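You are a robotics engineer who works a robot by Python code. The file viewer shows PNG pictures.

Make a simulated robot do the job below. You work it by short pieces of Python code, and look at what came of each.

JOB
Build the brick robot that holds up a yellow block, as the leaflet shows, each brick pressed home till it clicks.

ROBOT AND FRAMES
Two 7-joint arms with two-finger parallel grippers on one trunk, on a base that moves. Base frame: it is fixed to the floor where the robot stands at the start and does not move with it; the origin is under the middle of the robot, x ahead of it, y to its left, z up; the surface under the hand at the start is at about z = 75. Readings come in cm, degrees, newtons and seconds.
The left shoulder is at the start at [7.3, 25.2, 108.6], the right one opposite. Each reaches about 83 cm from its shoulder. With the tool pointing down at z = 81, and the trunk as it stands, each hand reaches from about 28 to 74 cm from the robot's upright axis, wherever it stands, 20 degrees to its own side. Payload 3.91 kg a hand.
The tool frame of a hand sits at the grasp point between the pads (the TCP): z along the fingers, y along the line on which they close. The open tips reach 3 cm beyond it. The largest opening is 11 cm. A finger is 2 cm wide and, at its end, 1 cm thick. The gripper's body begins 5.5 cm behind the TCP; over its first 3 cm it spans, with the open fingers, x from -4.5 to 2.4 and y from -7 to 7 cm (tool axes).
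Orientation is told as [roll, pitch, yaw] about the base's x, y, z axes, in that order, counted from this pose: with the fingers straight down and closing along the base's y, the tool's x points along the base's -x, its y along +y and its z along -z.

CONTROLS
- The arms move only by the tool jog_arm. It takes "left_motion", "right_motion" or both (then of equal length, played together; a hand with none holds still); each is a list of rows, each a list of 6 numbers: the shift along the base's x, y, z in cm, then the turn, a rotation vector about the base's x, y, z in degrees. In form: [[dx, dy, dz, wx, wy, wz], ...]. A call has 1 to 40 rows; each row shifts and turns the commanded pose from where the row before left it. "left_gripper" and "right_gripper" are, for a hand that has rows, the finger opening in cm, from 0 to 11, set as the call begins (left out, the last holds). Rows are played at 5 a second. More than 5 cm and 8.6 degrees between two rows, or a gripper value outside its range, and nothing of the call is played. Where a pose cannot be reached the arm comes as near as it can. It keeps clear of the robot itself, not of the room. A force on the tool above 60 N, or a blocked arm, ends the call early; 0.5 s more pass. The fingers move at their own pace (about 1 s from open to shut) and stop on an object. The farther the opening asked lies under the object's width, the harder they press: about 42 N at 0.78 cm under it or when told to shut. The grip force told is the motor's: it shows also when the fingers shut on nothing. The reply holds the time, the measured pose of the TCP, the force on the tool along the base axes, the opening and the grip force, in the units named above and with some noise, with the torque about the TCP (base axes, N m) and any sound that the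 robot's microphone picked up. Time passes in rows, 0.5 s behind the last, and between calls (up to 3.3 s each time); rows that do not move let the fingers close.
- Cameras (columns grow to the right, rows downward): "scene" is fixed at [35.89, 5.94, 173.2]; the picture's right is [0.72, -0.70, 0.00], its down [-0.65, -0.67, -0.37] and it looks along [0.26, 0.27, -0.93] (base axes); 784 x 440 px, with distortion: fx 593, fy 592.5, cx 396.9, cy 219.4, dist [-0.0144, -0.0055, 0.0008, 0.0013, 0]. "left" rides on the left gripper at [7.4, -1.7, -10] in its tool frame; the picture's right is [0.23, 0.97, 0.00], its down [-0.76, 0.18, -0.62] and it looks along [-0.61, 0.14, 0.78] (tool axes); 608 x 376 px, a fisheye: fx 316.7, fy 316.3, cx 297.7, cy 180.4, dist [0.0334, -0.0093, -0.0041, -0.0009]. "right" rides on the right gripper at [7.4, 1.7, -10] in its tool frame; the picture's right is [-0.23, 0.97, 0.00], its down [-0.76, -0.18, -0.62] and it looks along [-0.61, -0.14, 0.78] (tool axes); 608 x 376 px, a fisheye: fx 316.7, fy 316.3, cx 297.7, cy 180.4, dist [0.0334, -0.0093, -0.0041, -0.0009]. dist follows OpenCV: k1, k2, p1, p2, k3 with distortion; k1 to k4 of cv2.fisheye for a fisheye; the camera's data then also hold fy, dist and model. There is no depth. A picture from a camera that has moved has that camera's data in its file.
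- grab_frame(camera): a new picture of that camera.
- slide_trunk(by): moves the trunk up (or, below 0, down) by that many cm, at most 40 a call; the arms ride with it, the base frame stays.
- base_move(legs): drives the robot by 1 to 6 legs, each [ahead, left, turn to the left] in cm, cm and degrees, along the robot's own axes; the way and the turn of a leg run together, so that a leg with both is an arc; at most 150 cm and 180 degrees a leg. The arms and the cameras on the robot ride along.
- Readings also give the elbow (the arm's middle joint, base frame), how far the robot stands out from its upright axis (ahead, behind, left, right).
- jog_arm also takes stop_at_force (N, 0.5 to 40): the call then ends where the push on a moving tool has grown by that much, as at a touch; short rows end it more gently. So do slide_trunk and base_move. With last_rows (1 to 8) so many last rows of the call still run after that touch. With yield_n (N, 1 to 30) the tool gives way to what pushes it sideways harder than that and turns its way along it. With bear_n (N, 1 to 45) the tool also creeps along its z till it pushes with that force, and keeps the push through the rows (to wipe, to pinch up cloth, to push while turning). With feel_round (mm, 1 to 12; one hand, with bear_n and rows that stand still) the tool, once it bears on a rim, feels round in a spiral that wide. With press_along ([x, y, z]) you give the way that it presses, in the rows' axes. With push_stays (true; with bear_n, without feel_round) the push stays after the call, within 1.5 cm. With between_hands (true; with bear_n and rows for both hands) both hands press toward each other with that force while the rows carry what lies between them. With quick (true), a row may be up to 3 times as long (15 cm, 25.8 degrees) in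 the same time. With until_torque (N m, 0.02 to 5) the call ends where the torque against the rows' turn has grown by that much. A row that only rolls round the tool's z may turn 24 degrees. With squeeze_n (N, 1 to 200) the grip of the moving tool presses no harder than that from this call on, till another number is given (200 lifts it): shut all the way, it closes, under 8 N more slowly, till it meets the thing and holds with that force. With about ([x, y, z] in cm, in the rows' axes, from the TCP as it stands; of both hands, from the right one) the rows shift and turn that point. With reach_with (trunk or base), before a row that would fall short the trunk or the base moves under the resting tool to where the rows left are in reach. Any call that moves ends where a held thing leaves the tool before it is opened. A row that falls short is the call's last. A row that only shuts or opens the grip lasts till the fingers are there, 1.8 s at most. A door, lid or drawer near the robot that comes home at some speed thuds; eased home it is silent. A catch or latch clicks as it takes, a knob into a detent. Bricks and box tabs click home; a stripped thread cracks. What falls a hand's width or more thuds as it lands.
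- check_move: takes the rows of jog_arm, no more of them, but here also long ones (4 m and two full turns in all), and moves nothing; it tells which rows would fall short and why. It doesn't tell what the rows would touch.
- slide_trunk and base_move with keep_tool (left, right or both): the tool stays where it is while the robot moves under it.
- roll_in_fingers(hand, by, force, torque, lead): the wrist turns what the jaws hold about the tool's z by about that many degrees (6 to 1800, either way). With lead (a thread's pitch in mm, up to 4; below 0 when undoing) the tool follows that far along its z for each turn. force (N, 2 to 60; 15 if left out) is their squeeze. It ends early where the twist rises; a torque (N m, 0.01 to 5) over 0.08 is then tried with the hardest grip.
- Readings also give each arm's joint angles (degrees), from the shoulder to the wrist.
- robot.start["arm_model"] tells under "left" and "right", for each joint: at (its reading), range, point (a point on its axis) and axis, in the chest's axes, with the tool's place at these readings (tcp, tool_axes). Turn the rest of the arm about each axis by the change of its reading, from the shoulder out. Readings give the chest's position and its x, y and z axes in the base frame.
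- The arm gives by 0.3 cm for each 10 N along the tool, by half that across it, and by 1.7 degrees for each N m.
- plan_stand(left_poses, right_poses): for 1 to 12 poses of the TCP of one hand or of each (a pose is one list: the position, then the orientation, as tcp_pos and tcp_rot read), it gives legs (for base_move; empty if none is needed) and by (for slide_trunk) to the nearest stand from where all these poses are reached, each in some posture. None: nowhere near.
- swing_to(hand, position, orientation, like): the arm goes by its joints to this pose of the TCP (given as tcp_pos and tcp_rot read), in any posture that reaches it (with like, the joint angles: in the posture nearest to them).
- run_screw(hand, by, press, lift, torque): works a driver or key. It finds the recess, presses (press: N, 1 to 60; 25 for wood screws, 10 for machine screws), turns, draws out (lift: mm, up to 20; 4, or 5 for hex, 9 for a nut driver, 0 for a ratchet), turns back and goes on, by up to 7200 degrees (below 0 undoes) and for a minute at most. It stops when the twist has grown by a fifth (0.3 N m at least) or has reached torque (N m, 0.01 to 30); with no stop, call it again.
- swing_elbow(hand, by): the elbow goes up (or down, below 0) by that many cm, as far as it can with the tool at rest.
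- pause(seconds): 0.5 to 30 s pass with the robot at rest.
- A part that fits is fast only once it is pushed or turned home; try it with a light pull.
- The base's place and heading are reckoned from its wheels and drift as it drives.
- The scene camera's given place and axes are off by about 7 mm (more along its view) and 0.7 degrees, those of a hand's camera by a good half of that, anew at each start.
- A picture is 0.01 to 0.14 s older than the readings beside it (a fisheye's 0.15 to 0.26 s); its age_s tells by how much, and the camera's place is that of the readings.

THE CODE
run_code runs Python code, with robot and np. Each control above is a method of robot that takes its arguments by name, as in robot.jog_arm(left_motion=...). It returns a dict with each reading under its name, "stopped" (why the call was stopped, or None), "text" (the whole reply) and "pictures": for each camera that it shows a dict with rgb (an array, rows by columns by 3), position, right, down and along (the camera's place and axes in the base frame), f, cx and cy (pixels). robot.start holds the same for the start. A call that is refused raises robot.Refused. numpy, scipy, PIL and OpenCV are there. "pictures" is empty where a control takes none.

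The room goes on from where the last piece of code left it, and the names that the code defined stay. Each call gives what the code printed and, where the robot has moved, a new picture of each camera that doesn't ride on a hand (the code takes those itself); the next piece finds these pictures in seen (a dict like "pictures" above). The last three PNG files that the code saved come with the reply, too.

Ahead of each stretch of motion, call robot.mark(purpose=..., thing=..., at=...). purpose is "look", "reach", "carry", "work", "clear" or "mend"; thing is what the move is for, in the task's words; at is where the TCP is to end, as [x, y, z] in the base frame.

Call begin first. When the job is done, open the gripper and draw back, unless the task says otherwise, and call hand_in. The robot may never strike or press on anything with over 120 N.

Request:
begin()

```text
The code runs in /workdir/runs/start0.
time: 0.0
left_tcp_pos: [29.11, 32.01, 108.4]
left_tcp_rot: [0.0, 0.0, 0.0]
left_ft_force: [0.2, 0.2, -0.2]
left_torque: [0.0, 0.0, -0.01]
left_finger_gap: 11.0
left_grip_force: 0.0
left_joint angles: [39.6, 118.5, 22.6, 136.2, 132.0, -89.4, 49.5]
left_elbow: [7.58, 53.81, 125.63]
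right_tcp_pos: [42.6, 7.01, 108.95]
right_tcp_rot: [0.0, -0.1, 0.1]
right_ft_force: [0.8, -0.7, -0.8]
right_torque: [0.0, 0.0, -0.01]
right_finger_gap: 11.03
right_grip_force: 0.2
right_joint angles: [135.0, -0.9, -72.4, 84.0, -77.0, 108.2, -90.7]
right_elbow: [39.1, -21.86, 117.75]
trunk travel left (down, up): [-35.0, 16.4]
robot x, y, heading: [0.13, -0.37, 0.1]
stands out: [48.2, 30.6, 61.8, 31.3]
chest position: [5.54, -0.01, 109.62]
chest axes: [[0.8595, 0.0, -0.5112], [0.0, 1.0, 0.0], [0.5112, 0.0, 0.8595]]
at 0 s; pictures: scene
```

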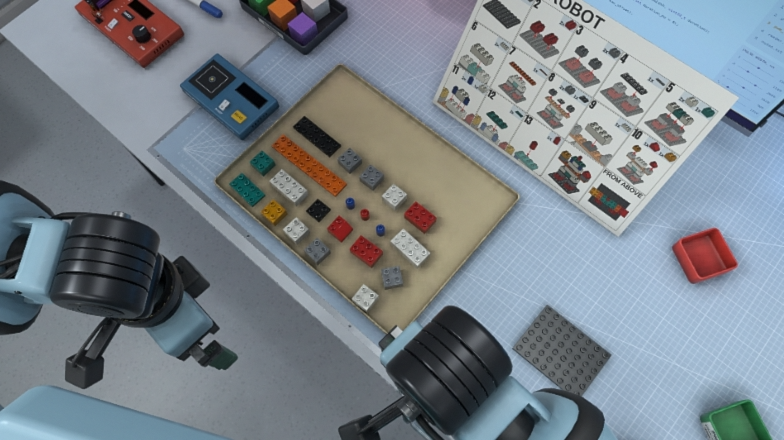

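```python
import numpy as np, cv2, json
from PIL import Image
print(robot.start.keys())
print(robot.start['text'])
print(robot.start['arm_model'])
for c in ['scene','left','right']:
    r=robot.grab_frame(camera=c)
    p=r['pictures'][c]
    print(c,{k:v for k,v in p.items() if k!='rgb'})
    Image.fromarray(p['rgb']).resize((p['rgb'].shape[1]*2,p['rgb'].shape[0]*2),Image.LANCZOS).save(f'{c}0.png')
```

```text
dict_keys(['stopped', 'text', 'time', 'left_tcp_pos', 'left_tcp_rot', 'left_ft_force', 'left_torque', 'left_finger_gap', 'left_grip_force', 'left_joint angles', 'left_elbow', 'right_tcp_pos', 'right_tcp_rot', 'right_ft_force', 'right_torque', 'right_finger_gap', 'right_grip_force', 'right_joint angles', 'right_elbow', 'trunk travel left (down, up)', 'robot x, y, heading', 'stands out', 'chest position', 'chest axes', 'pictures', 'arm_model'])
time: 0.0
left_tcp_pos: [29.11, 32.01, 108.4]
left_tcp_rot: [0.0, 0.0, 0.0]
left_ft_force: [0.2, 0.2, -0.2]
left_torque: [0.0, 0.0, -0.01]
left_finger_gap: 11.0
left_grip_force: 0.0
left_joint angles: [39.6, 118.5, 22.6, 136.2, 132.0, -89.4, 49.5]
left_elbow: [7.58, 53.81, 125.63]
right_tcp_pos: [42.6, 7.01, 108.95]
right_tcp_rot: [0.0, -0.1, 0.1]
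right_ft_force: [0.8, -0.7, -0.8]
right_torque: [0.0, 0.0, -0.01]
right_finger_gap: 11.03
right_grip_force: 0.2
right_joint angles: [135.0, -0.9, -72.4, 84.0, -77.0, 108.2, -90.7]
right_elbow: [39.1, -21.86, 117.75]
trunk travel left (down, up): [-35.0, 16.4]
robot x, y, heading: [0.13, -0.37, 0.1]
stands out: [48.2, 30.6, 61.8, 31.3]
chest position: [5.54, -0.01, 109.62]
chest axes: [[0.8595, 0.0, -0.5112], [0.0, 1.0, 0.0], [0.5112, 0.0, 0.8595]]
{'left': {'at': [39.61, 118.51, 22.56, 136.17, 132.04, -89.36, 49.55], 'range': [[-66.0, 170.0], [-23.0, 147.0], [-147.0, 147.0], [2.0, 144.0], [-164.0, 164.0], [-115.0, 115.0], [-172.0, 172.0]], 'point': [[2.0, 18.2, 0.0], [2.0, 25.2, 0.0], [-1.04, 33.97, 3.67], [-6.64, 53.89, 14.78], [-0.66, 47.84, 20.55], [11.11, 31.95, 27.28], [13.92, 31.95, 22.56]], 'axis': [[0.0, -1.0, 0.0], [0.7704, 0.0, 0.6376], [0.3043, -0.8787, -0.3678], [0.8129, 0.4408, -0.3806], [-0.5634, 0.7608, -0.3222], [-0.6539, -0.649, -0.3889], [-0.5113, 0.0001, 0.8594]], 'slides': [False, False, False, False, False, False, False], 'tcp': [20.83, 31.95, 10.95], 'tool_axes': [[-0.8594, -0.0002, -0.5113], [-0.0001, 1.0, -0.0002], [0.5113, -0.0001, -0.8594]]}, 'right': {'at': [135.02, -0.89, -72.43, 84.04, -76.95, 108.23, -90.74], 'range': [[-66.0, 170.0], [-23.0, 147.0], [-147.0, 147.0], [2.0, 144.0], [-164.0, 164.0], [-115.0, 115.0], [-172.0, 172.0]], 'point': [[2.0, -18.2, 0.0], [2.0, -25.2, 0.0], [9.06, -25.05, 7.06], [24.85, -21.83, 24.15], [25.56, -12.74, 28.9], [22.44, 7.1, 34.65], [25.26, 7.1, 29.93]], 'axis': [[0.0, -1.0, 0.0], [0.7073, 0.0, -0.7069], [0.7068, 0.0155, 0.7072], [-0.671, -0.3018, 0.6772], [-0.1493, 0.9497, 0.2753], [-0.859, 0.0133, -0.5118], [0.5119, 0.0002, -0.859]], 'slides': [False, False, False, False, False, False, False], 'tcp': [32.17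, 7.1, 18.33], 'tool_axes': [[-0.859, 0.0004, -0.5119], [0.0002, 1.0, 0.0003], [0.5119, 0.0002, -0.859]]}}
scene {'position': array([ 35.89,   5.94, 173.2 ]), 'right': array([ 0.7169, -0.6971,  0.    ]), 'down': array([-0.6472, -0.6656, -0.3717]), 'along': array([ 0.2591,  0.2665, -0.9284]), 'f': 593.0, 'cx': 396.9, 'cy': 219.4, 'fy': 592.5, 'dist': array([-0.0144, -0.0055,  0.0008,  0.0013,  0.    ]), 'model': 'radial', 'age_s': 0.108}
left {'position': array([ 21.59,  30.48, 118.48]), 'right': array([-0.2249,  0.9744, -0.0015]), 'down': array([0.7625, 0.1769, 0.6223]), 'along': array([ 0.6066,  0.1389, -0.7828]), 'f': 316.7, 'cx': 297.7, 'cy': 180.4, 'fy': 316.3, 'dist': array([ 0.0334, -0.0093, -0.0041, -0.0009]), 'model': 'fisheye', 'age_s': 0.187}
right {'position': array([ 35.19,   8.75, 118.94]), 'right': array([ 0.2278,  0.9737, -0.    ]), 'down': array([ 0.76  , -0.1779,  0.6251]), 'along': array([ 0.6087, -0.1424, -0.7806]), 'f': 316.7, 'cx': 297.7, 'cy': 180.4, 'fy': 316.3, 'dist': array([ 0.0334, -0.0093, -0.0041, -0.0009]), 'model': 'fisheye', 'age_s': 0.214}
at 0 s; pictures: scene0.png, left0.png, right0.png
```

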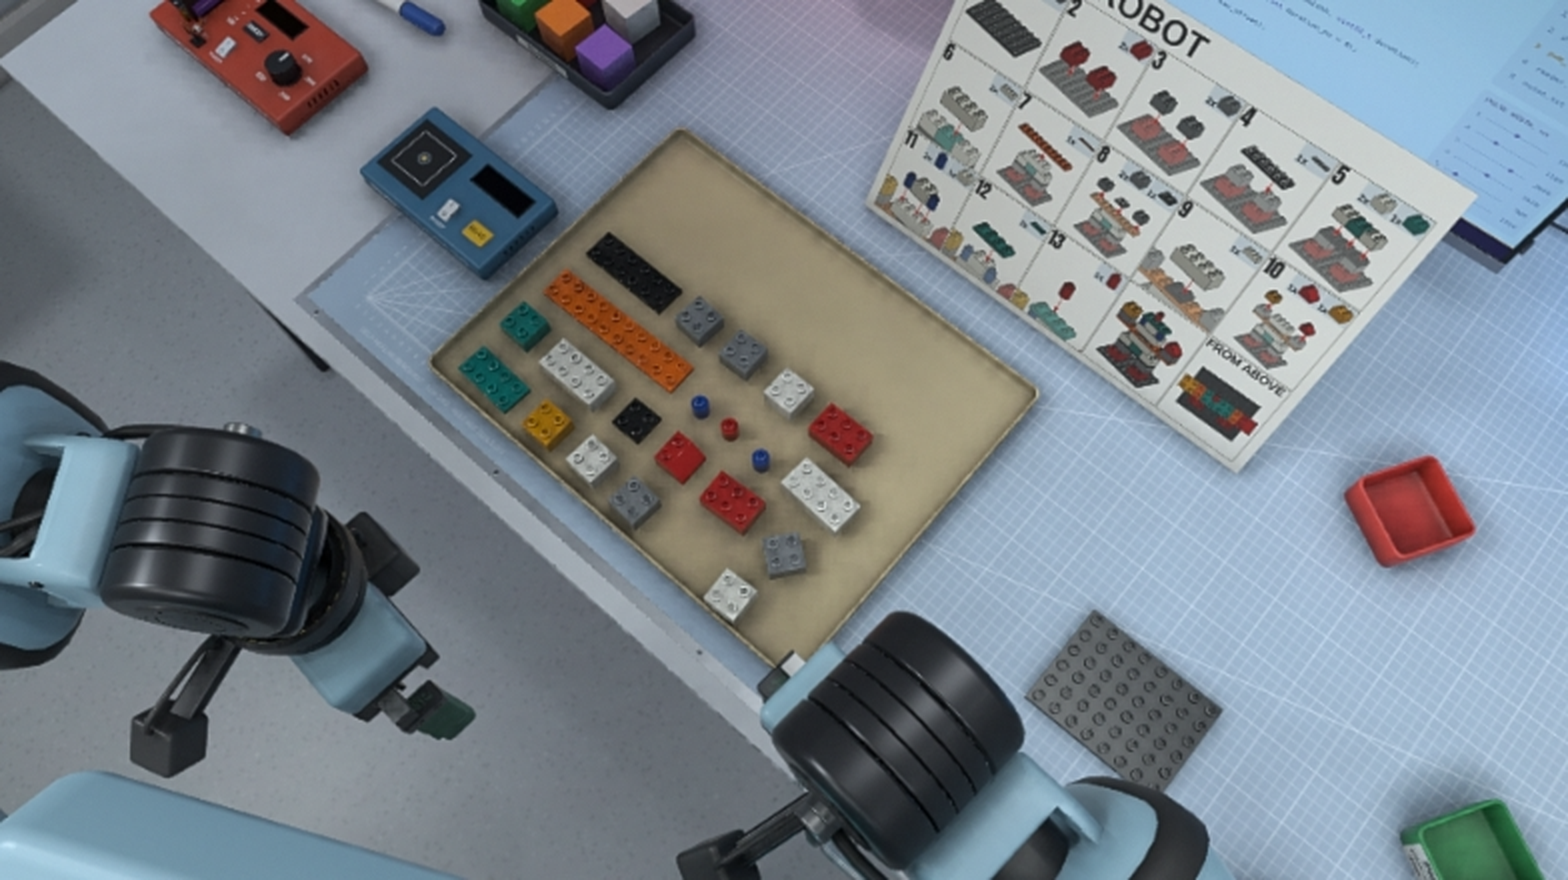

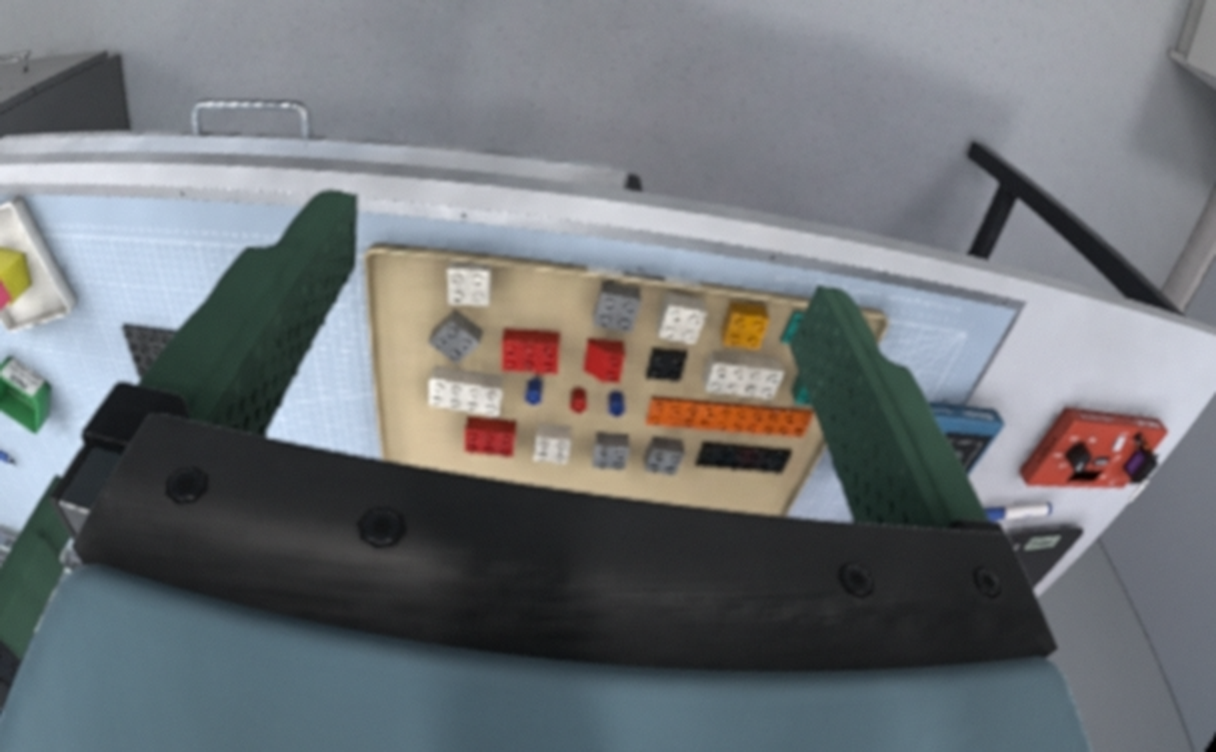

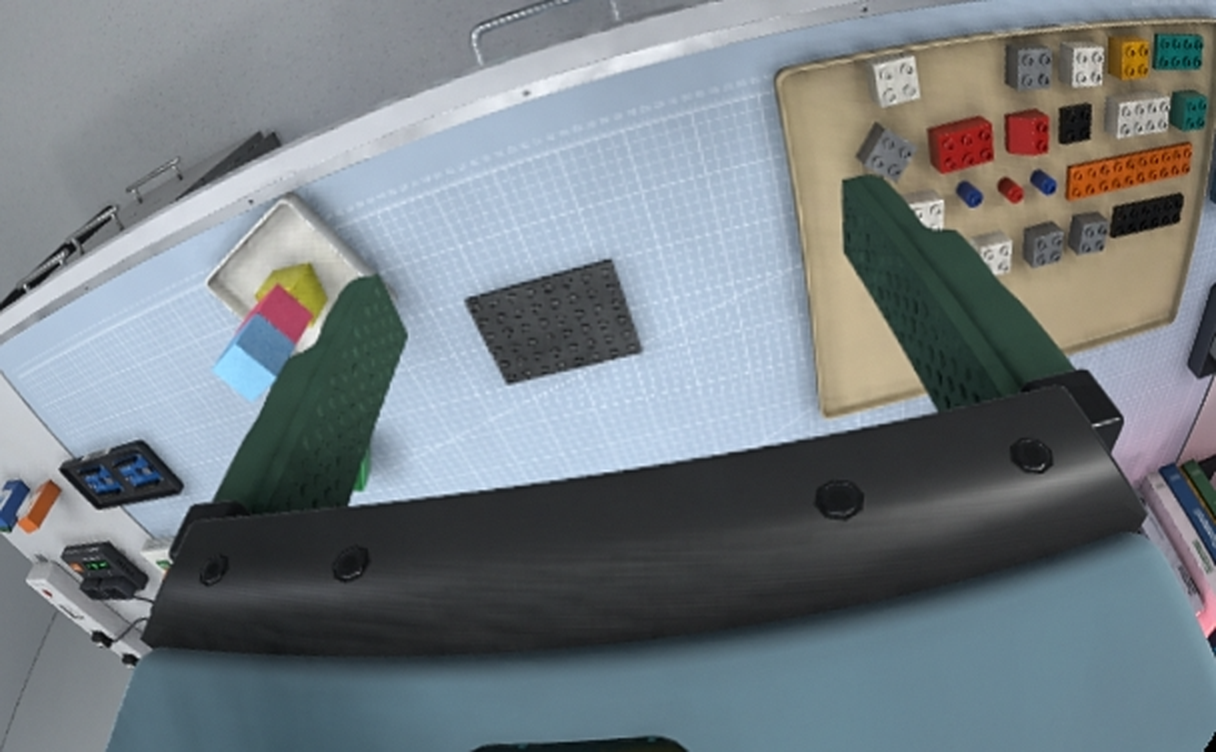

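```python
def grab(c,n=1):
    acc=None
    for i in range(n):
        p=robot.grab_frame(camera=c)['pictures'][c]
        acc=p['rgb'].astype(np.float32) if acc is None else acc+p['rgb']
    p=dict(p); p['rgb']=acc/n
    return p
def save(name,im):
    Image.fromarray(np.clip(im,0,255).astype(np.uint8)).save(name)
def crop(p,x0,y0,x1,y1,s,name=None):
    im=p['rgb'] if isinstance(p,dict) else p
    o=cv2.resize(im[y0:y1,x0:x1].astype(np.float32),None,fx=s,fy=s,interpolation=cv2.INTER_CUBIC)
    if name: save(name,o)
    return o
S0=grab('scene',12)
crop(S0,420,0,750,245,5,'leaf.png')
crop(S0,205,55,530,345,4,'tray.png')
print(robot.pause.__doc__)
```

```text
None
at 0 s; pictures: leaf.png, tray.png
```

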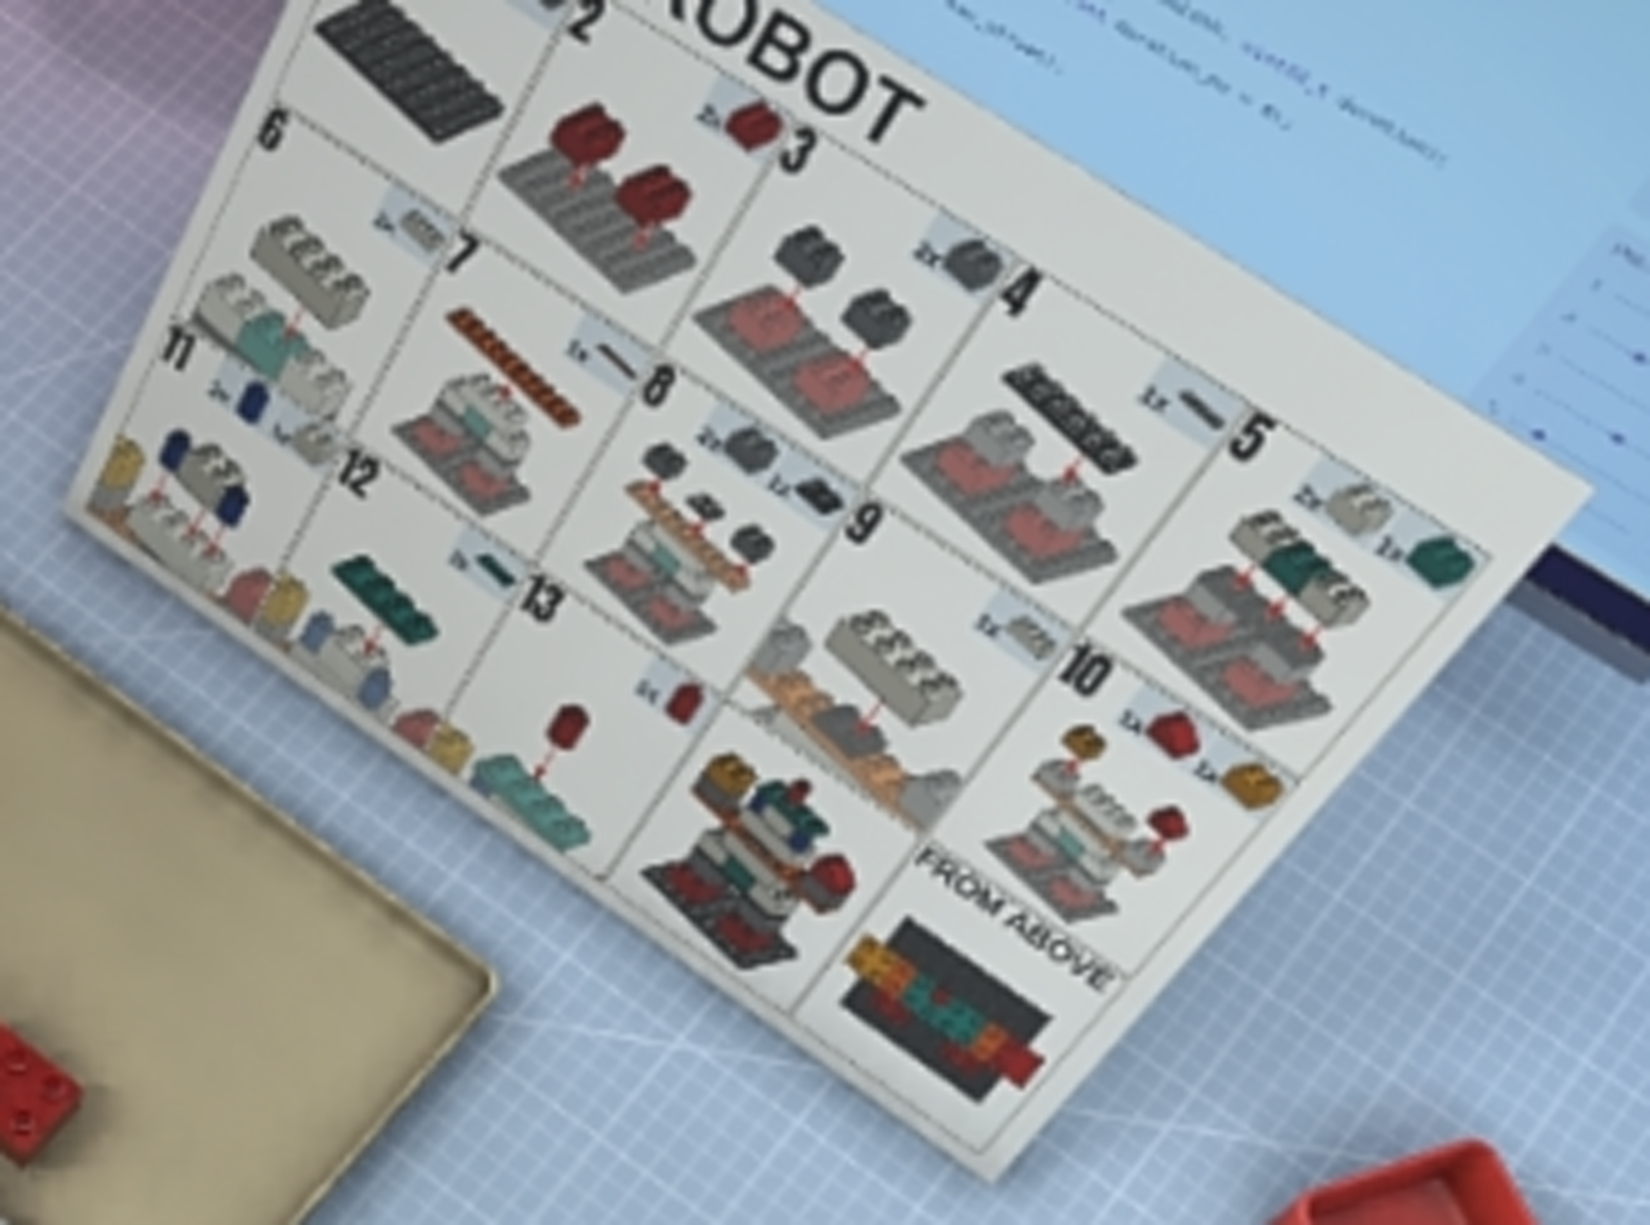

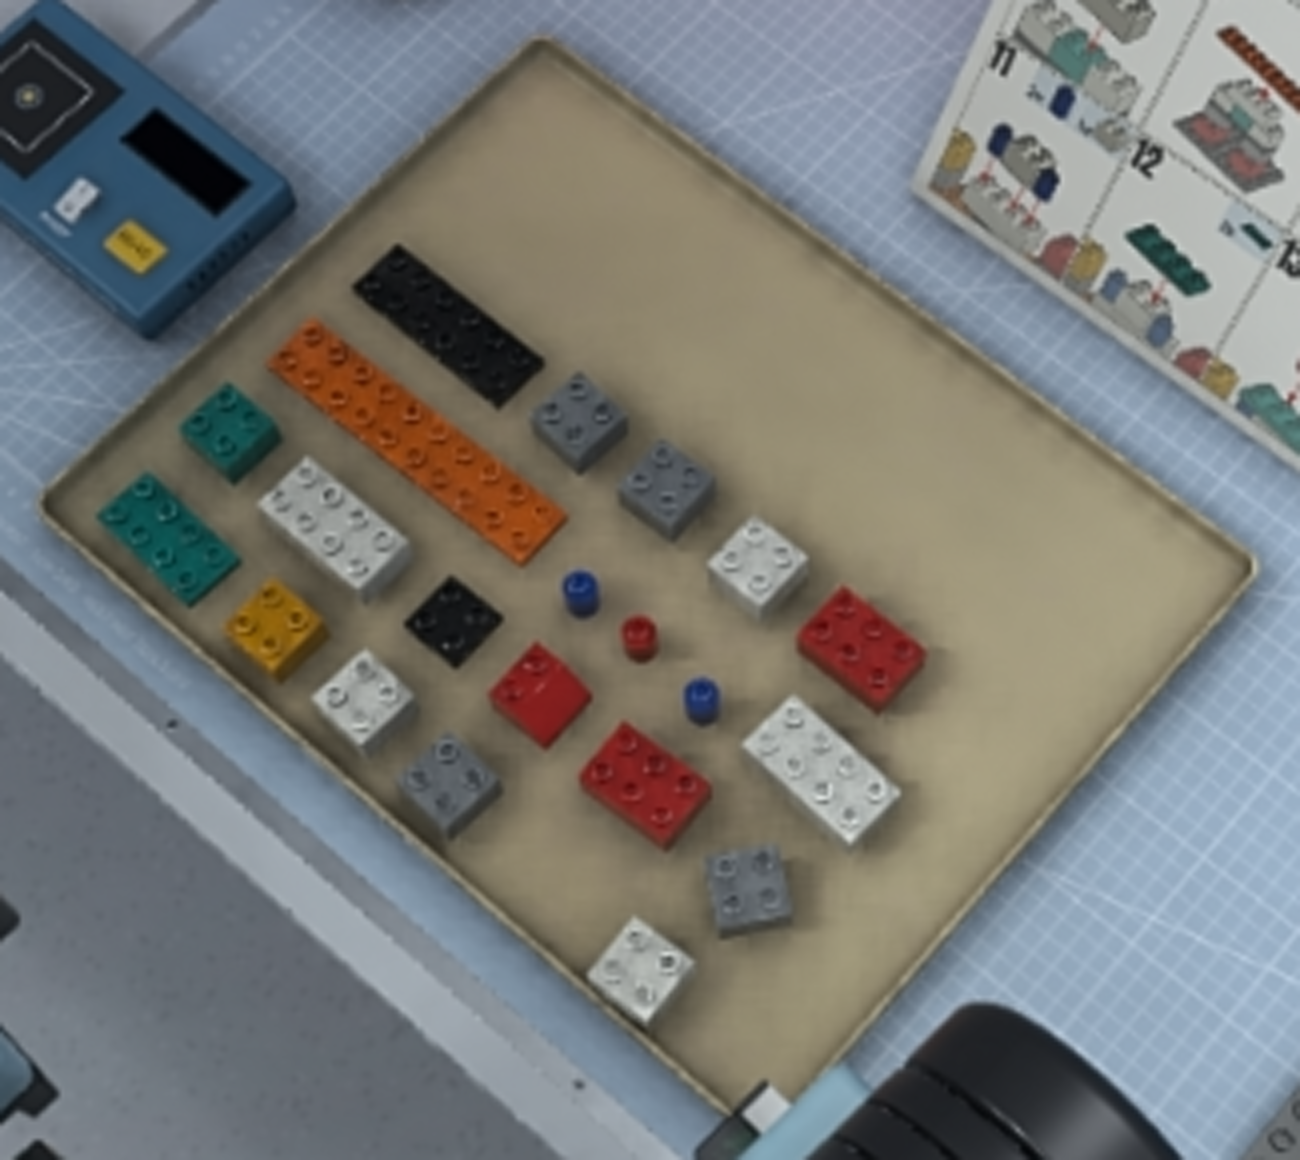

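```python
def cam_K(p): return np.array([[p['f'],0,p['cx']],[0,p['fy'],p['cy']],[0,0,1.]])
def cam_R(p): return np.array([p['right'],p['down'],p['along']],float) # world->cam
def proj(p,X):
    X=np.asarray(X,float); sh=X.shape[:-1]; X=X.reshape(-1,3)
    c=(X-np.asarray(p['position']))@cam_R(p).T
    d=p['dist']
    if p['model']=='fisheye':
        r=np.hypot(c[:,0],c[:,1])+1e-12; th=np.arctan2(r,c[:,2])
        td=th*(1+d[0]*th**2+d[1]*th**4+d[2]*th**6+d[3]*th**8)
        x=c[:,0]/r*td; y=c[:,1]/r*td
    else:
        a=c[:,0]/c[:,2]; b=c[:,1]/c[:,2]; r2=a*a+b*b
        k=1+d[0]*r2+d[1]*r2*r2+d[4]*r2**3
        x=a*k+2*d[2]*a*b+d[3]*(r2+2*a*a); y=b*k+d[2]*(r2+2*b*b)+2*d[3]*a*b
    return np.stack([p['f']*x+p['cx'],p['fy']*y+p['cy']],-1).reshape(*sh,2)
def ray(p,uv):
    uv=np.asarray(uv,float).reshape(-1,2); d=p['dist']
    if p['model']=='fisheye':
        x=(uv[:,0]-p['cx'])/p['f']; y=(uv[:,1]-p['cy'])/p['fy']; td=np.hypot(x,y)+1e-12; th=td.copy()
        for i in range(20): th=td/(1+d[0]*th**2+d[1]*th**4+d[2]*th**6+d[3]*th**8)
        c=np.stack([x/td*np.sin(th),y/td*np.sin(th),np.cos(th)],-1)
    else:
        u=cv2.undistortPoints(uv.reshape(-1,1,2),cam_K(p),np.asarray(d)).reshape(-1,2)
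        c=np.c_[u,np.ones(len(u))]; c/=np.linalg.norm(c,axis=1)[:,None]
    return c@cam_R(p)
def hit(p,uv,z):
    r=ray(p,uv); o=np.asarray(p['position']); t=(z-o[2])/r[:,2]
    return (o+r*t[:,None]).squeeze()
def ortho(p,x0,x1,y0,y1,z,s,name=None,grid=None):
    # top view: up = +x, right = -y
    xs=x1-(np.arange(int((x1-x0)*s))+.5)/s; ys=y1-(np.arange(int((y1-y0)*s))+.5)/s
    X=np.stack(list(np.meshgrid(xs,ys,indexing='ij'))+[np.full((len(xs),len(ys)),z)],-1)
    uv=proj(p,X).astype(np.float32)
    o=cv2.remap(p['rgb'].astype(np.float32),uv[...,0],uv[...,1],cv2.INTER_CUBIC)
    o=np.clip(o,0,255).astype(np.uint8).copy()
    if grid:
        for x in np.arange(np.ceil(x0/grid)*grid,x1,grid):
            r=int((x1-x)*s); cv2.line(o,(0,r),(12,r),(255,255,0),1); cv2.putText(o,f'{x:g}',(14,r+4),0,0.45,(255,255,0),1)
            for y in np.arange(np.ceil(y0/grid)*grid,y1,grid):
                cv2.drawMarker(o,(int((y1-y)*s),r),(255,0,255),cv2.MARKER_CROSS,5,1)
        for y in np.arange(np.ceil(y0/grid)*grid,y1,grid):
            c=int((y1-y)*s); cv2.line(o,(c,0),(c,12),(255,255,0),1); cv2.putText(o,f'{y:g}',(c-8,26),0,0.45,(255,255,0),1)
    if name: save(name,o)
    return o
src=np.array([(793,120),(1020,260),(1248,405),(1492,553),(275,105),(462,232),(660,365),(865,503),(1078,640),(1300,782),(348,450),(537,575),(722,700),(922,840),(1130,975),(985,1155),(793,1012),(603,878)],float)
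src=(src+.5)/5-.5+[420,0]
dst=np.array([(2,0),(3,0),(4,0),(5,0),(0,1),(1,1),(2,1),(3,1),(4,1),(5,1),(1,2),(2,2),(3,2),(4,2),(5,2),(5,3),(4,3),(3,3)],float)*[340,380]+[30,30]
H,_=cv2.findHomography(src,dst)
L=cv2.warpPerspective(S0['rgb'],H,(1760,1200),flags=cv2.INTER_LANCZOS4)
L2=L+1.2*(L-cv2.GaussianBlur(L,(0,0),5))
save('leaf.png',L2*1.15)
ortho(S0,35,100,-30,65,75,16,'top.png',5)
for n,uv in dict(bl=(433,102),br=(619,236.4)).items(): print(n,hit(S0,uv,75))
```

```text
bl [85.4219471  46.85245177 75.        ]
br [89.1459187  4.4970268 75.       ]
at 0 s; pictures: leaf.png, top.png
```

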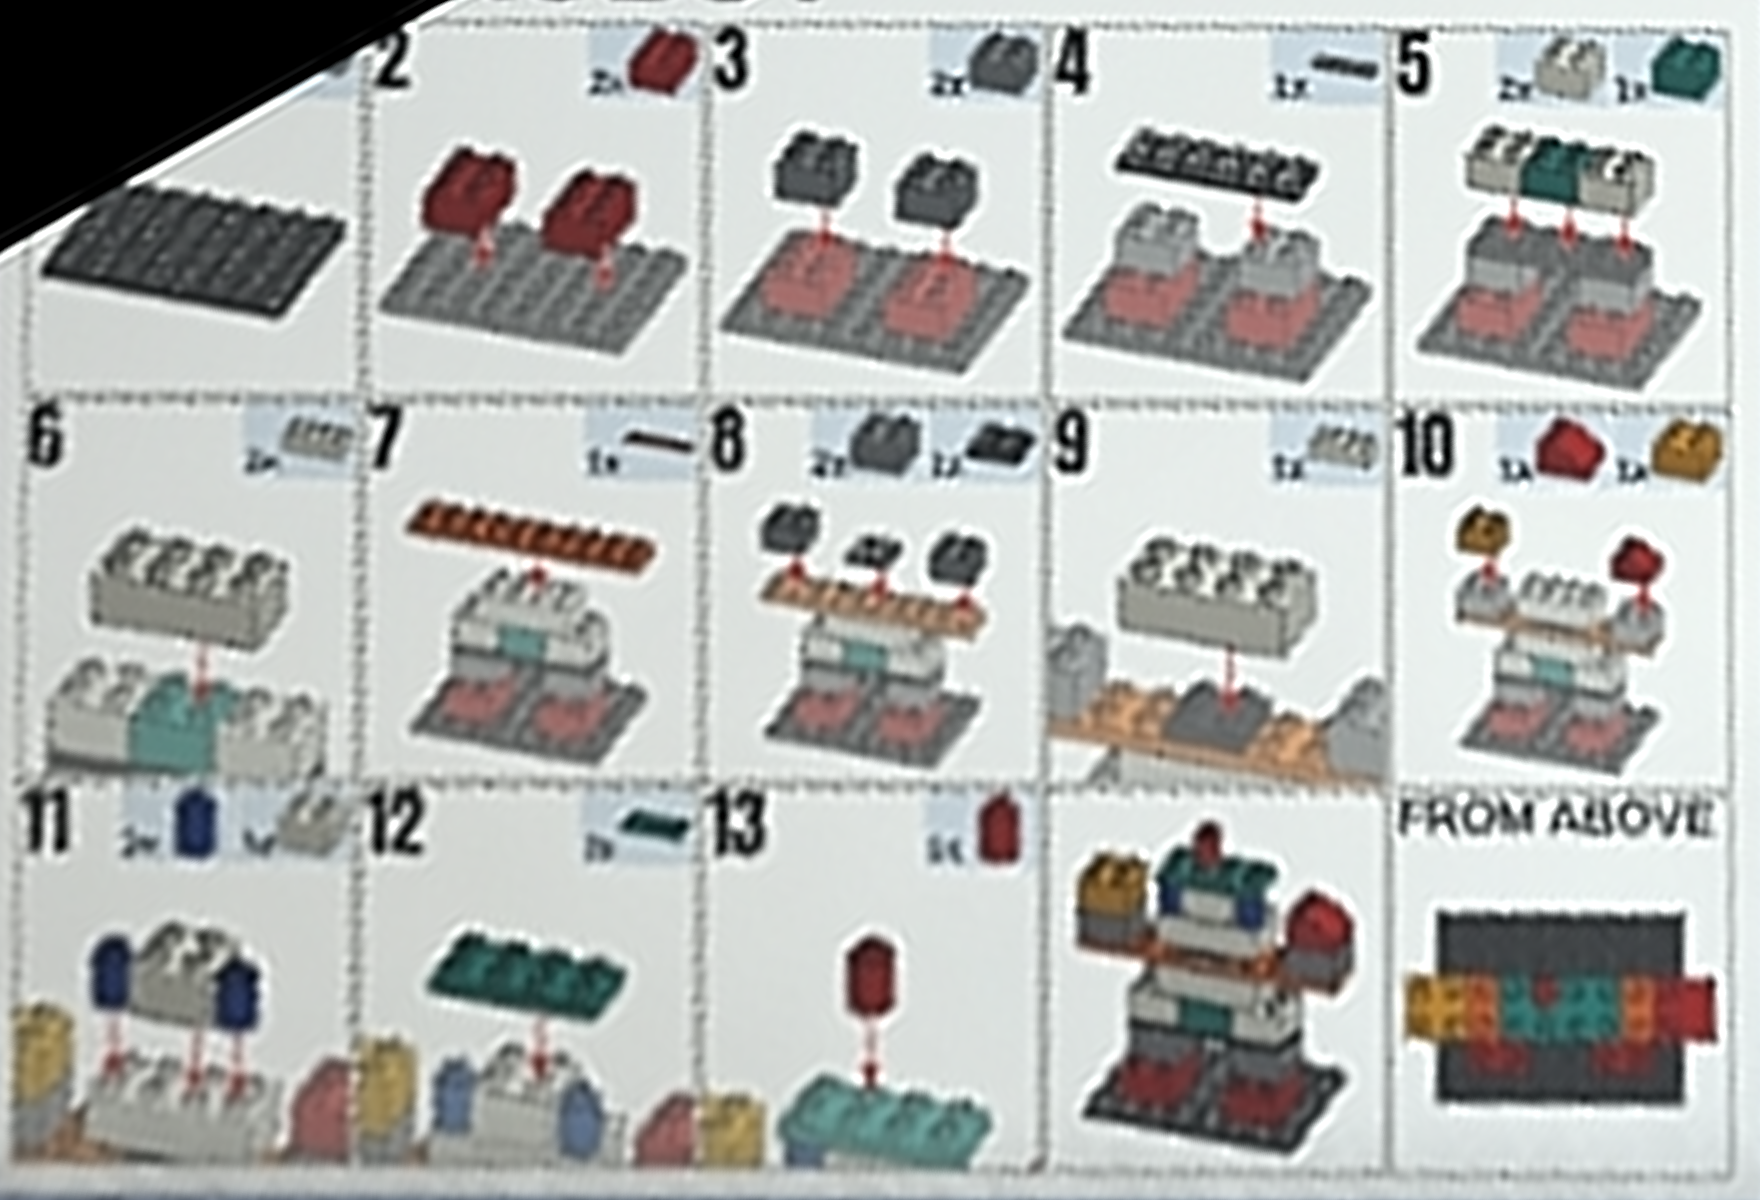

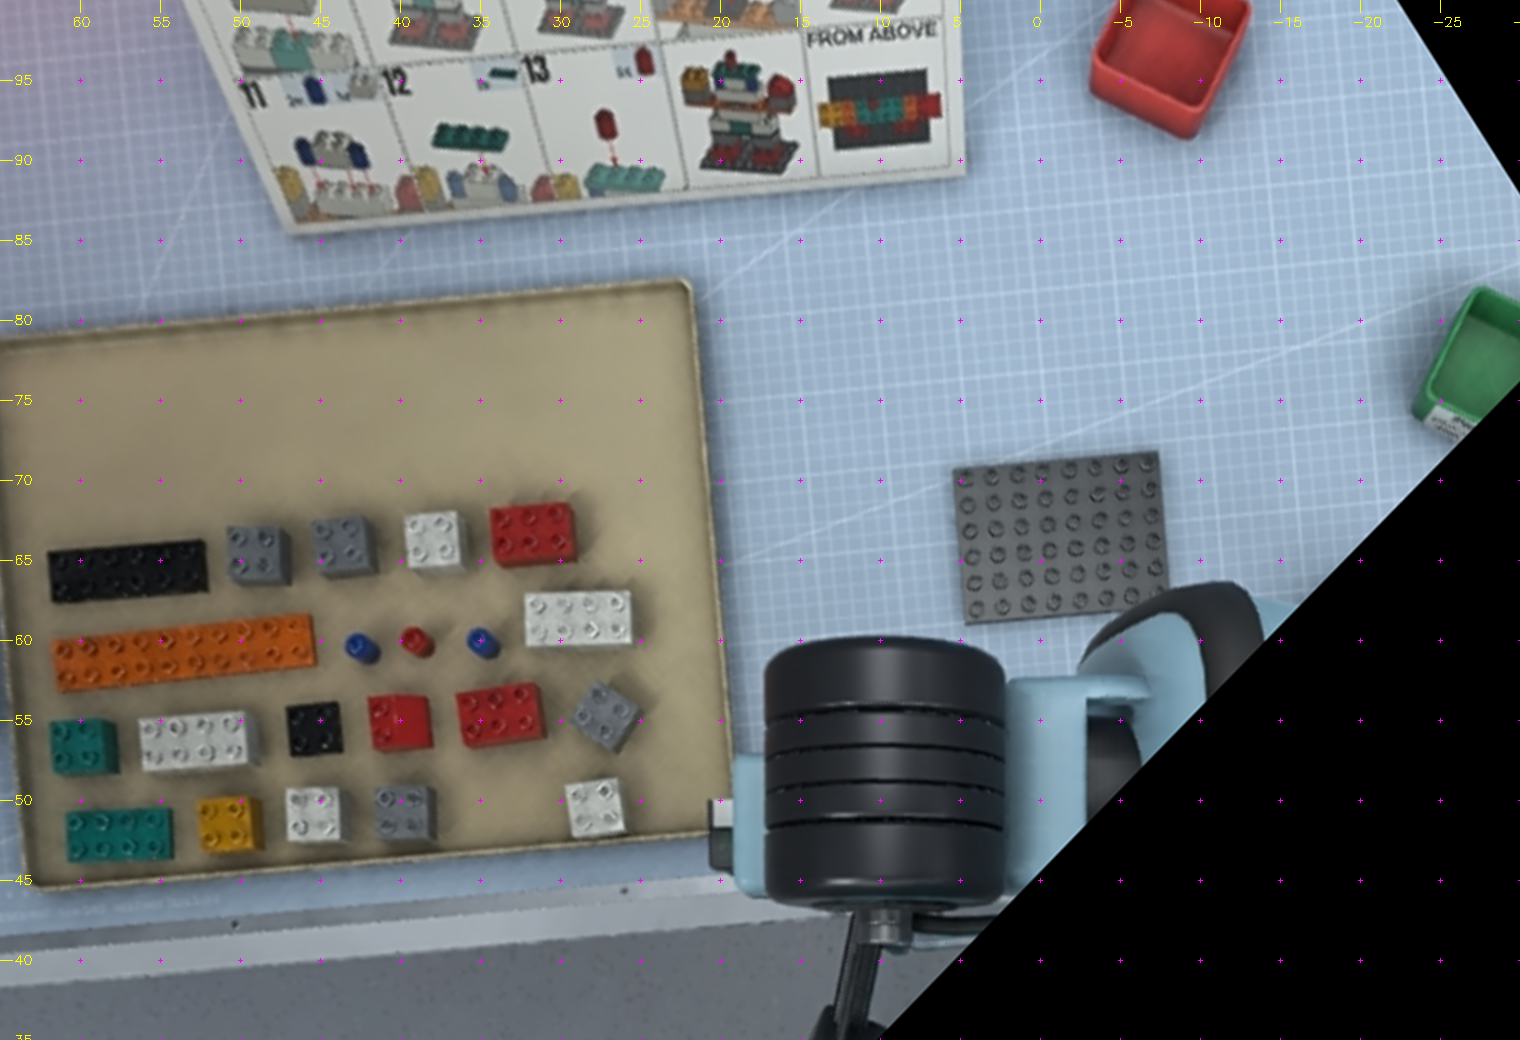

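```python
from scipy.spatial.transform import Rotation as Rot
from scipy.optimize import least_squares
S0=grab('scene',30)
# light deconvolution, then rectify
def rl(im,s,n):
    im=np.maximum(im,1); e=im.copy()
    for i in range(n):
        e*=cv2.GaussianBlur(im/np.maximum(cv2.GaussianBlur(e,(0,0),s),1e-3),(0,0),s)
    return e
Sd=rl(S0['rgb'],0.6,8)
H2=np.diag([1.6,1.6,1])@H
L=cv2.warpPerspective(Sd,H2,(2816,1920),flags=cv2.INTER_LANCZOS4)
L=255*(np.clip(L,0,255)/215)**0.75
save('l1.png',np.concatenate([L[640:1260,2200:2800],L[1260:1880,1660:2260],L[1260:1880,2200:2800]],1))
save('l2.png',L[1260:1880,0:1700])
for yaw in (95,-85):
    poses=[[64,57,79,0,0,yaw],[48,58,79,0,0,yaw],[49,28,79,0,0,5],[66.5,31,79,0,0,yaw],[67,-8,90,0,0,yaw],[66,5,92,0,0,yaw],[66.5,-4,79,0,0,yaw],[66.5,-1,97,0,0,yaw]]
    print(yaw,robot.plan_stand(left_poses=poses))
```

```text
95 {'stopped': None, 'text': 'legs: [[30.0, 0.0, 0.0]]\nby: 10.0', 'legs': [[30.0, 0.0, 0.0]], 'by': 10.0, 'pictures': {}}
-85 {'stopped': None, 'text': 'legs: [[30.0, 0.0, 0.0]]\nby: 10.0', 'legs': [[30.0, 0.0, 0.0]], 'by': 10.0, 'pictures': {}}
at 0 s; pictures: scene, l1.png, l2.png
```

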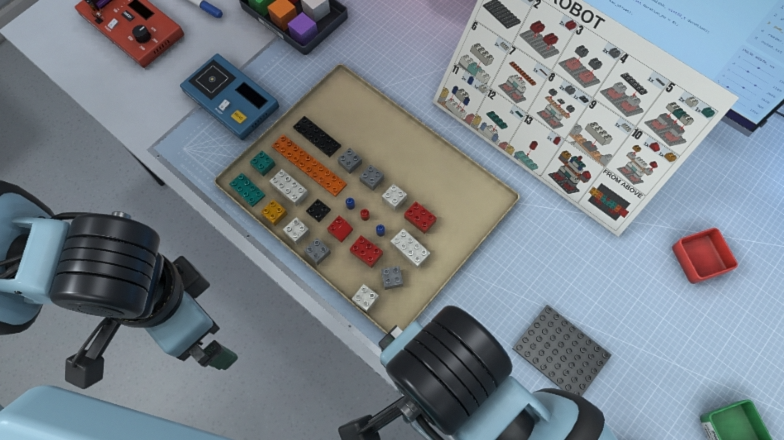

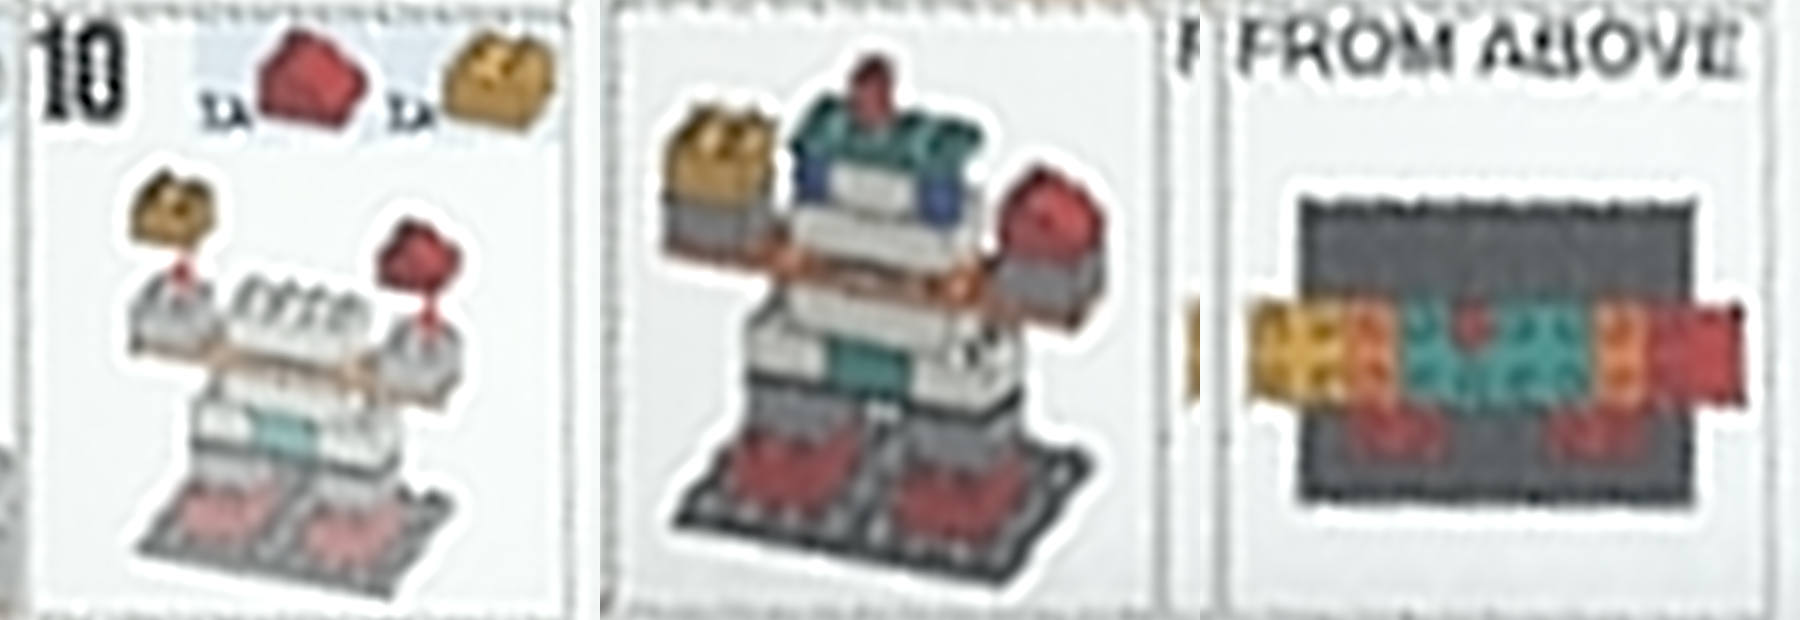

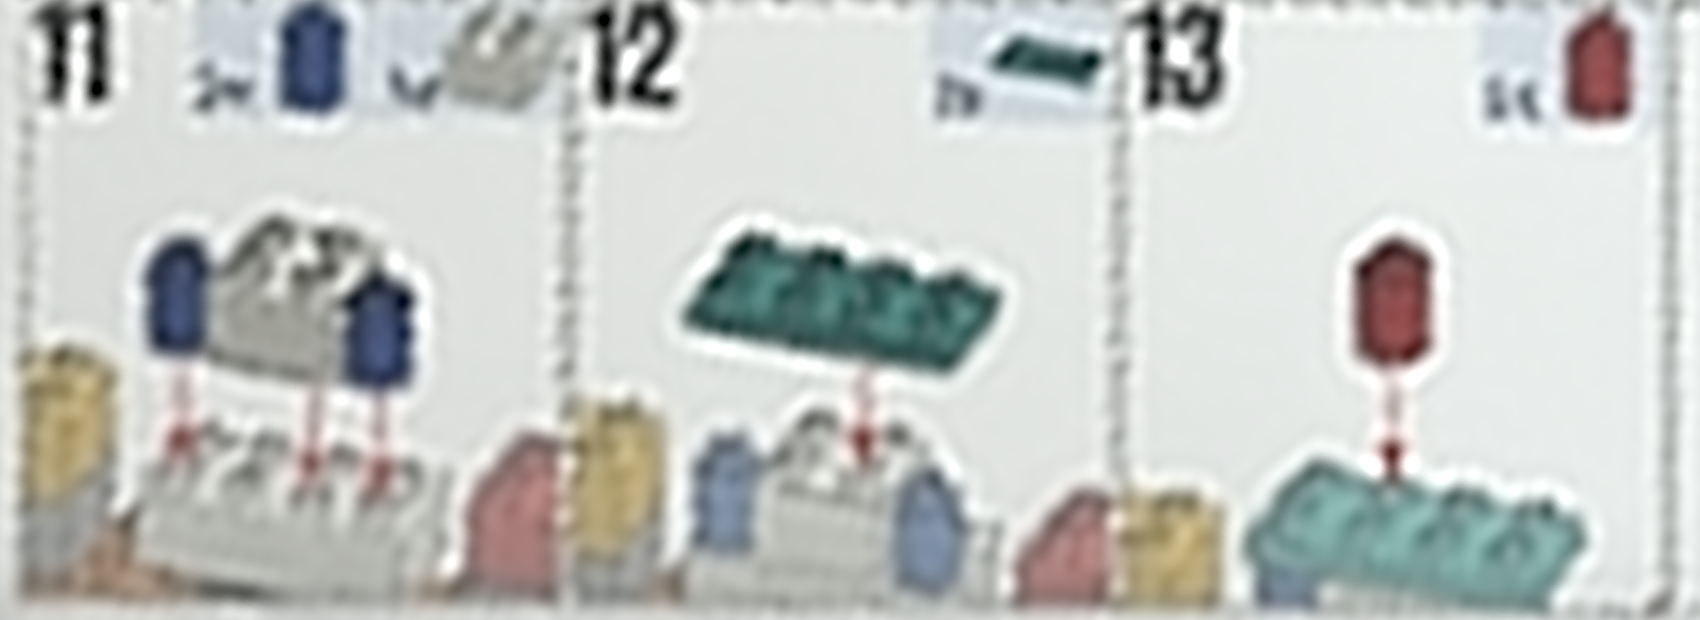

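```python
AM=robot.start['arm_model']
R0=np.diag([-1.,1,-1])
def Rtool(rpy): return Rot.from_euler('xyz',rpy,degrees=True).as_matrix()@R0
def fk(arm,q,cp,ca):
    m=AM[arm]; R=np.eye(3); t=np.zeros(3); pts=[]
    for i in range(7):
        p=np.array(m['point'][i]); pts.append(R@p+t)
        Ri=Rot.from_rotvec(np.array(m['axis'][i])*np.radians(q[i]-m['at'][i])).as_matrix()
        t=t+R@(p-Ri@p); R=R@Ri
    C=np.array(ca).T
    return cp+C@(R@np.array(m['tcp'])+t), C@R@np.array(m['tool_axes']).T, cp+np.array(pts)@C.T
st=robot.start
cp0=np.array(st['chest position']); ca0=np.array(st['chest axes'])
print(fk('left',st['left_joint angles'],cp0,ca0))
def ik(arm,pos,rpy,q0,cp,ca):
    rg=np.array(AM[arm]['range']); Rt=Rtool(rpy); mid=rg.mean(1); half=(rg[:,1]-rg[:,0])/2
    def f(q):
        p,R,_=fk(arm,q,cp,ca)
        return np.r_[p-pos,Rot.from_matrix(R@Rt.T).as_rotvec()*30,0.02*((q-mid)/half)**3]
    s=least_squares(f,np.clip(q0,rg[:,0]+1,rg[:,1]-1),bounds=(rg[:,0],rg[:,1]),max_nfev=60)
    return s.x,np.linalg.norm(s.fun[:6])
P=[[64,57,79],[48,58,79],[49,28,79],[66.5,31,79],[67,-8,90],[66,5,92],[66.5,-4,79],[66.5,-1,98]]
for d in ([12,0,0],[16,-4,0],[20,-4,0],[16,-4,6]):
  for yaw in (95,-85):
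    print(d,yaw)
    for p in P:
        q,e=ik('left',np.array(p),[0,0,yaw],np.array([90,50,40,80,100,-90,0.]),cp0+d,ca0)
        print('  ',p,q.round(0),round(e,2))
```

```text
(array([ 29.03248806,  31.94707968, 108.38119645]), array([[-1.00002978e+00,  1.43674430e-03,  4.24059373e-04],
       [ 1.42532032e-03,  9.99998486e-01,  1.02685902e-03],
       [-4.22615518e-04,  1.00675236e-03, -1.00003026e+00]]), array([[  7.259     ,  18.19      , 108.5976    ],
       [  7.259     ,  25.19      , 108.5976    ],
       [  6.52328154,  33.96083163, 113.30462897],
       [  7.39116051,  53.8820265 , 125.7143609 ],
       [ 15.47568894,  47.82573044, 127.61751858],
       [ 29.02058753,  31.92566981, 127.38568076],
       [ 29.02449542,  31.93185862, 121.89237314]]))
[12, 0, 0] 95
   [64, 57, 79] [  69.   55.  -21.   70.   56. -100.   90.] 0.0
   [48, 58, 79] [  7.  68.  25. 102.  70. -94.  97.] 0.0
   [49, 28, 79] [  53.   52.  -32.  132.   60. -109.  149.] 0.0
   [66.5, 31, 79] [  73.   37.  -34.   92.   52. -109.  125.] 0.0
   [67, -8, 90] [ 107.   -8.  -66.   61.   65. -105.  158.] 0.0
   [66, 5, 92] [ 107.   14.  -66.   86.   74. -109.  161.] 0.0
   [66.5, -4, 79] [  89.   -4.  -59.   68.   47. -104.  152.] 0.0
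   [66.5, -1, 98] [ 117.    4.  -69.   74.   80. -109.  163.] 0.0
[12, 0, 0] -85
   [64, 57, 79] [ 72.  59. -30.  70.  63. -96. -88.] 0.0
   [48, 58, 79] [ -2.  74.  27. 102.  75. -87. -80.] 0.0
   [49, 28, 79] [ 68.  62. -52. 132.  66. -97. -24.] 0.0
   [66.5, 31, 79] [ 89.  48. -62.  92.  69. -94. -46.] 0.0
   [67, -8, 90] [123.  -6. -92.  61.  93. -89. -18.] 0.0
   [66, 5, 92] [119.  17. -84.  86.  88. -95. -17.] 0.0
   [66.5, -4, 79] [103.   1. -82.  68.  71. -90. -20.] 0.0
   [66.5, -1, 98] [131.   7. -91.  74. 100. -93. -17.] 0.0
[16, -4, 0] 95
   [64, 57, 79] [ 60.  60. -13.  72.  59. -99.  86.] 0.0
   [48, 58, 79] [ -4.  64.  39. 100.  69. -94.  89.] 0.0
   [49, 28, 79] [  35.   58.  -16.  138.   61. -107.  144.] 0.0
   [66.5, 31, 79] [  65.   44.  -29.  100.   55. -109.  124.] 0.0
   [67, -8, 90] [ 107.    3.  -71.   81.   73. -105.  169.] 0.0
   [66, 5, 92] [ 108.   24.  -70.  100.   81. -107.  167.] 0.0
   [66.5, -4, 79] [  81.    3.  -55.   85.   44. -111.  155.] 0.0
   [66.5, -1, 98] [ 121.   15.  -75.   91.   90. -105.  171.] 0.0
[16, -4, 0] -85
   [64, 57, 79] [ 65.  66. -28.  72.  69. -92. -91.] 0.0
   [48, 58, 79] [-20.  71.  45. 100.  77. -85. -88.] 0.0
   [49, 28, 79] [ 52.  72. -38. 138.  67. -92. -28.] 0.0
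   [66.5, 31, 79] [ 93.  59. -71. 100.  75. -87. -45.] 0.0
   [67, -8, 90] [120.   5. -88.  81.  88. -92.  -9.] 0.0
   [66, 5, 92] [ 113.   26.  -76.  100.   85. -102.  -12.] 0.0
   [66.5, -4, 79] [ 95.  10. -74.  85.  64. -98. -15.] 0.0
   [66.5, -1, 98] [128.  16. -86.  91.  98. -96. -10.] 0.0
[20, -4, 0] 95
   [64, 57, 79] [ 45.  65.  -4.  82.  64. -97.  89.] 0.0
   [48, 58, 79] [-15.  60.  49. 106.  70. -94.  87.] 0.0
   [49, 28, 79] [  25.   61.  -10.  144.   60. -104.  146.] 0.41
   [66.5, 31, 79] [  60.   50.  -27.  110.   59. -108.  129.] 0.0
   [67, -8, 90] [  98.    1.  -62.   90.   65. -115.  172.] 0.44
   [66, 5, 92] [  99.   23.  -60.  109.   77. -115.  172.] 0.35
   [66.5, -4, 79] [  83.    8.  -62.   95.   51. -110.  165.] 0.0
   [66.5, -1, 98] [ 110.   13.  -63.   97.   83. -115.  172.] 2.0
[20, -4, 0] -85
   [64, 57, 79] [ 48.  71. -15.  82.  72. -91. -88.] 0.0
   [48, 58, 79] [-24.  63.  52. 105.  74. -89. -91.] 0.0
   [49, 28, 79] [ 36.  74. -26. 144.  65. -91. -27.] 0.41
   [66.5, 31, 79] [ 77.  61. -53. 110.  70. -93. -44.] 0.0
   [67, -8, 90] [117.   7. -85.  91.  86. -95.  -1.] 0.0
   [66, 5, 92] [ 113.   28.  -77.  109.   87. -101.   -5.] 0.0
   [66.5, -4, 79] [  92.   11.  -74.   95.   63. -101.   -8.] 0.0
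   [66.5, -1, 98] [131.  18. -88. 100. 101. -93.  -3.] 0.0
[16, -4, 6] 95
   [64, 57, 79] [ 56.  51.  -6.  67.  49. -96.  80.] 0.0
   [48, 58, 79] [  1.  61.  29.  96.  65. -88.  87.] 0.0
   [49, 28, 79] [  27.   50.  -15.  132.   48. -104.  136.] 0.0
   [66.5, 31, 79] [  59.   40.  -26.   96.   47. -104.  119.] 0.0
   [67, -8, 90] [  93.   -1.  -61.   80.   55. -110.  162.] 0.0
   [66, 5, 92] [  95.   22.  -63.  100.   68. -109.  163.] 0.0
   [66.5, -4, 79] [  73.    0.  -50.   81.   33. -107.  148.] 0.0
   [66.5, -1, 98] [ 110.   15.  -72.   92.   80. -105.  170.] 0.0
[16, -4, 6] -85
   [64, 57, 79] [ 58.  59. -20.  67.  60. -89. -95.] 0.0
   [48, 58, 79] [-11.  70.  29.  96.  73. -78. -89.] 0.0
   [49, 28, 79] [ 43.  67. -39. 132.  57. -88. -32.] 0.0
   [66.5, 31, 79] [ 72.  52. -51.  96.  62. -91. -51.] 0.0
   [67, -8, 90] [106.   4. -80.  80.  74. -96. -11.] 0.0
   [66, 5, 92] [ 102.   25.  -73.  100.   75. -102.  -14.] 0.0
   [66.5, -4, 79] [ 88.   8. -74.  81.  57. -94. -19.] 0.0
   [66.5, -1, 98] [119.  17. -84.  92.  89. -96.  -9.] 0.0
at 0 s; pictures: none, as the robot has not moved
```

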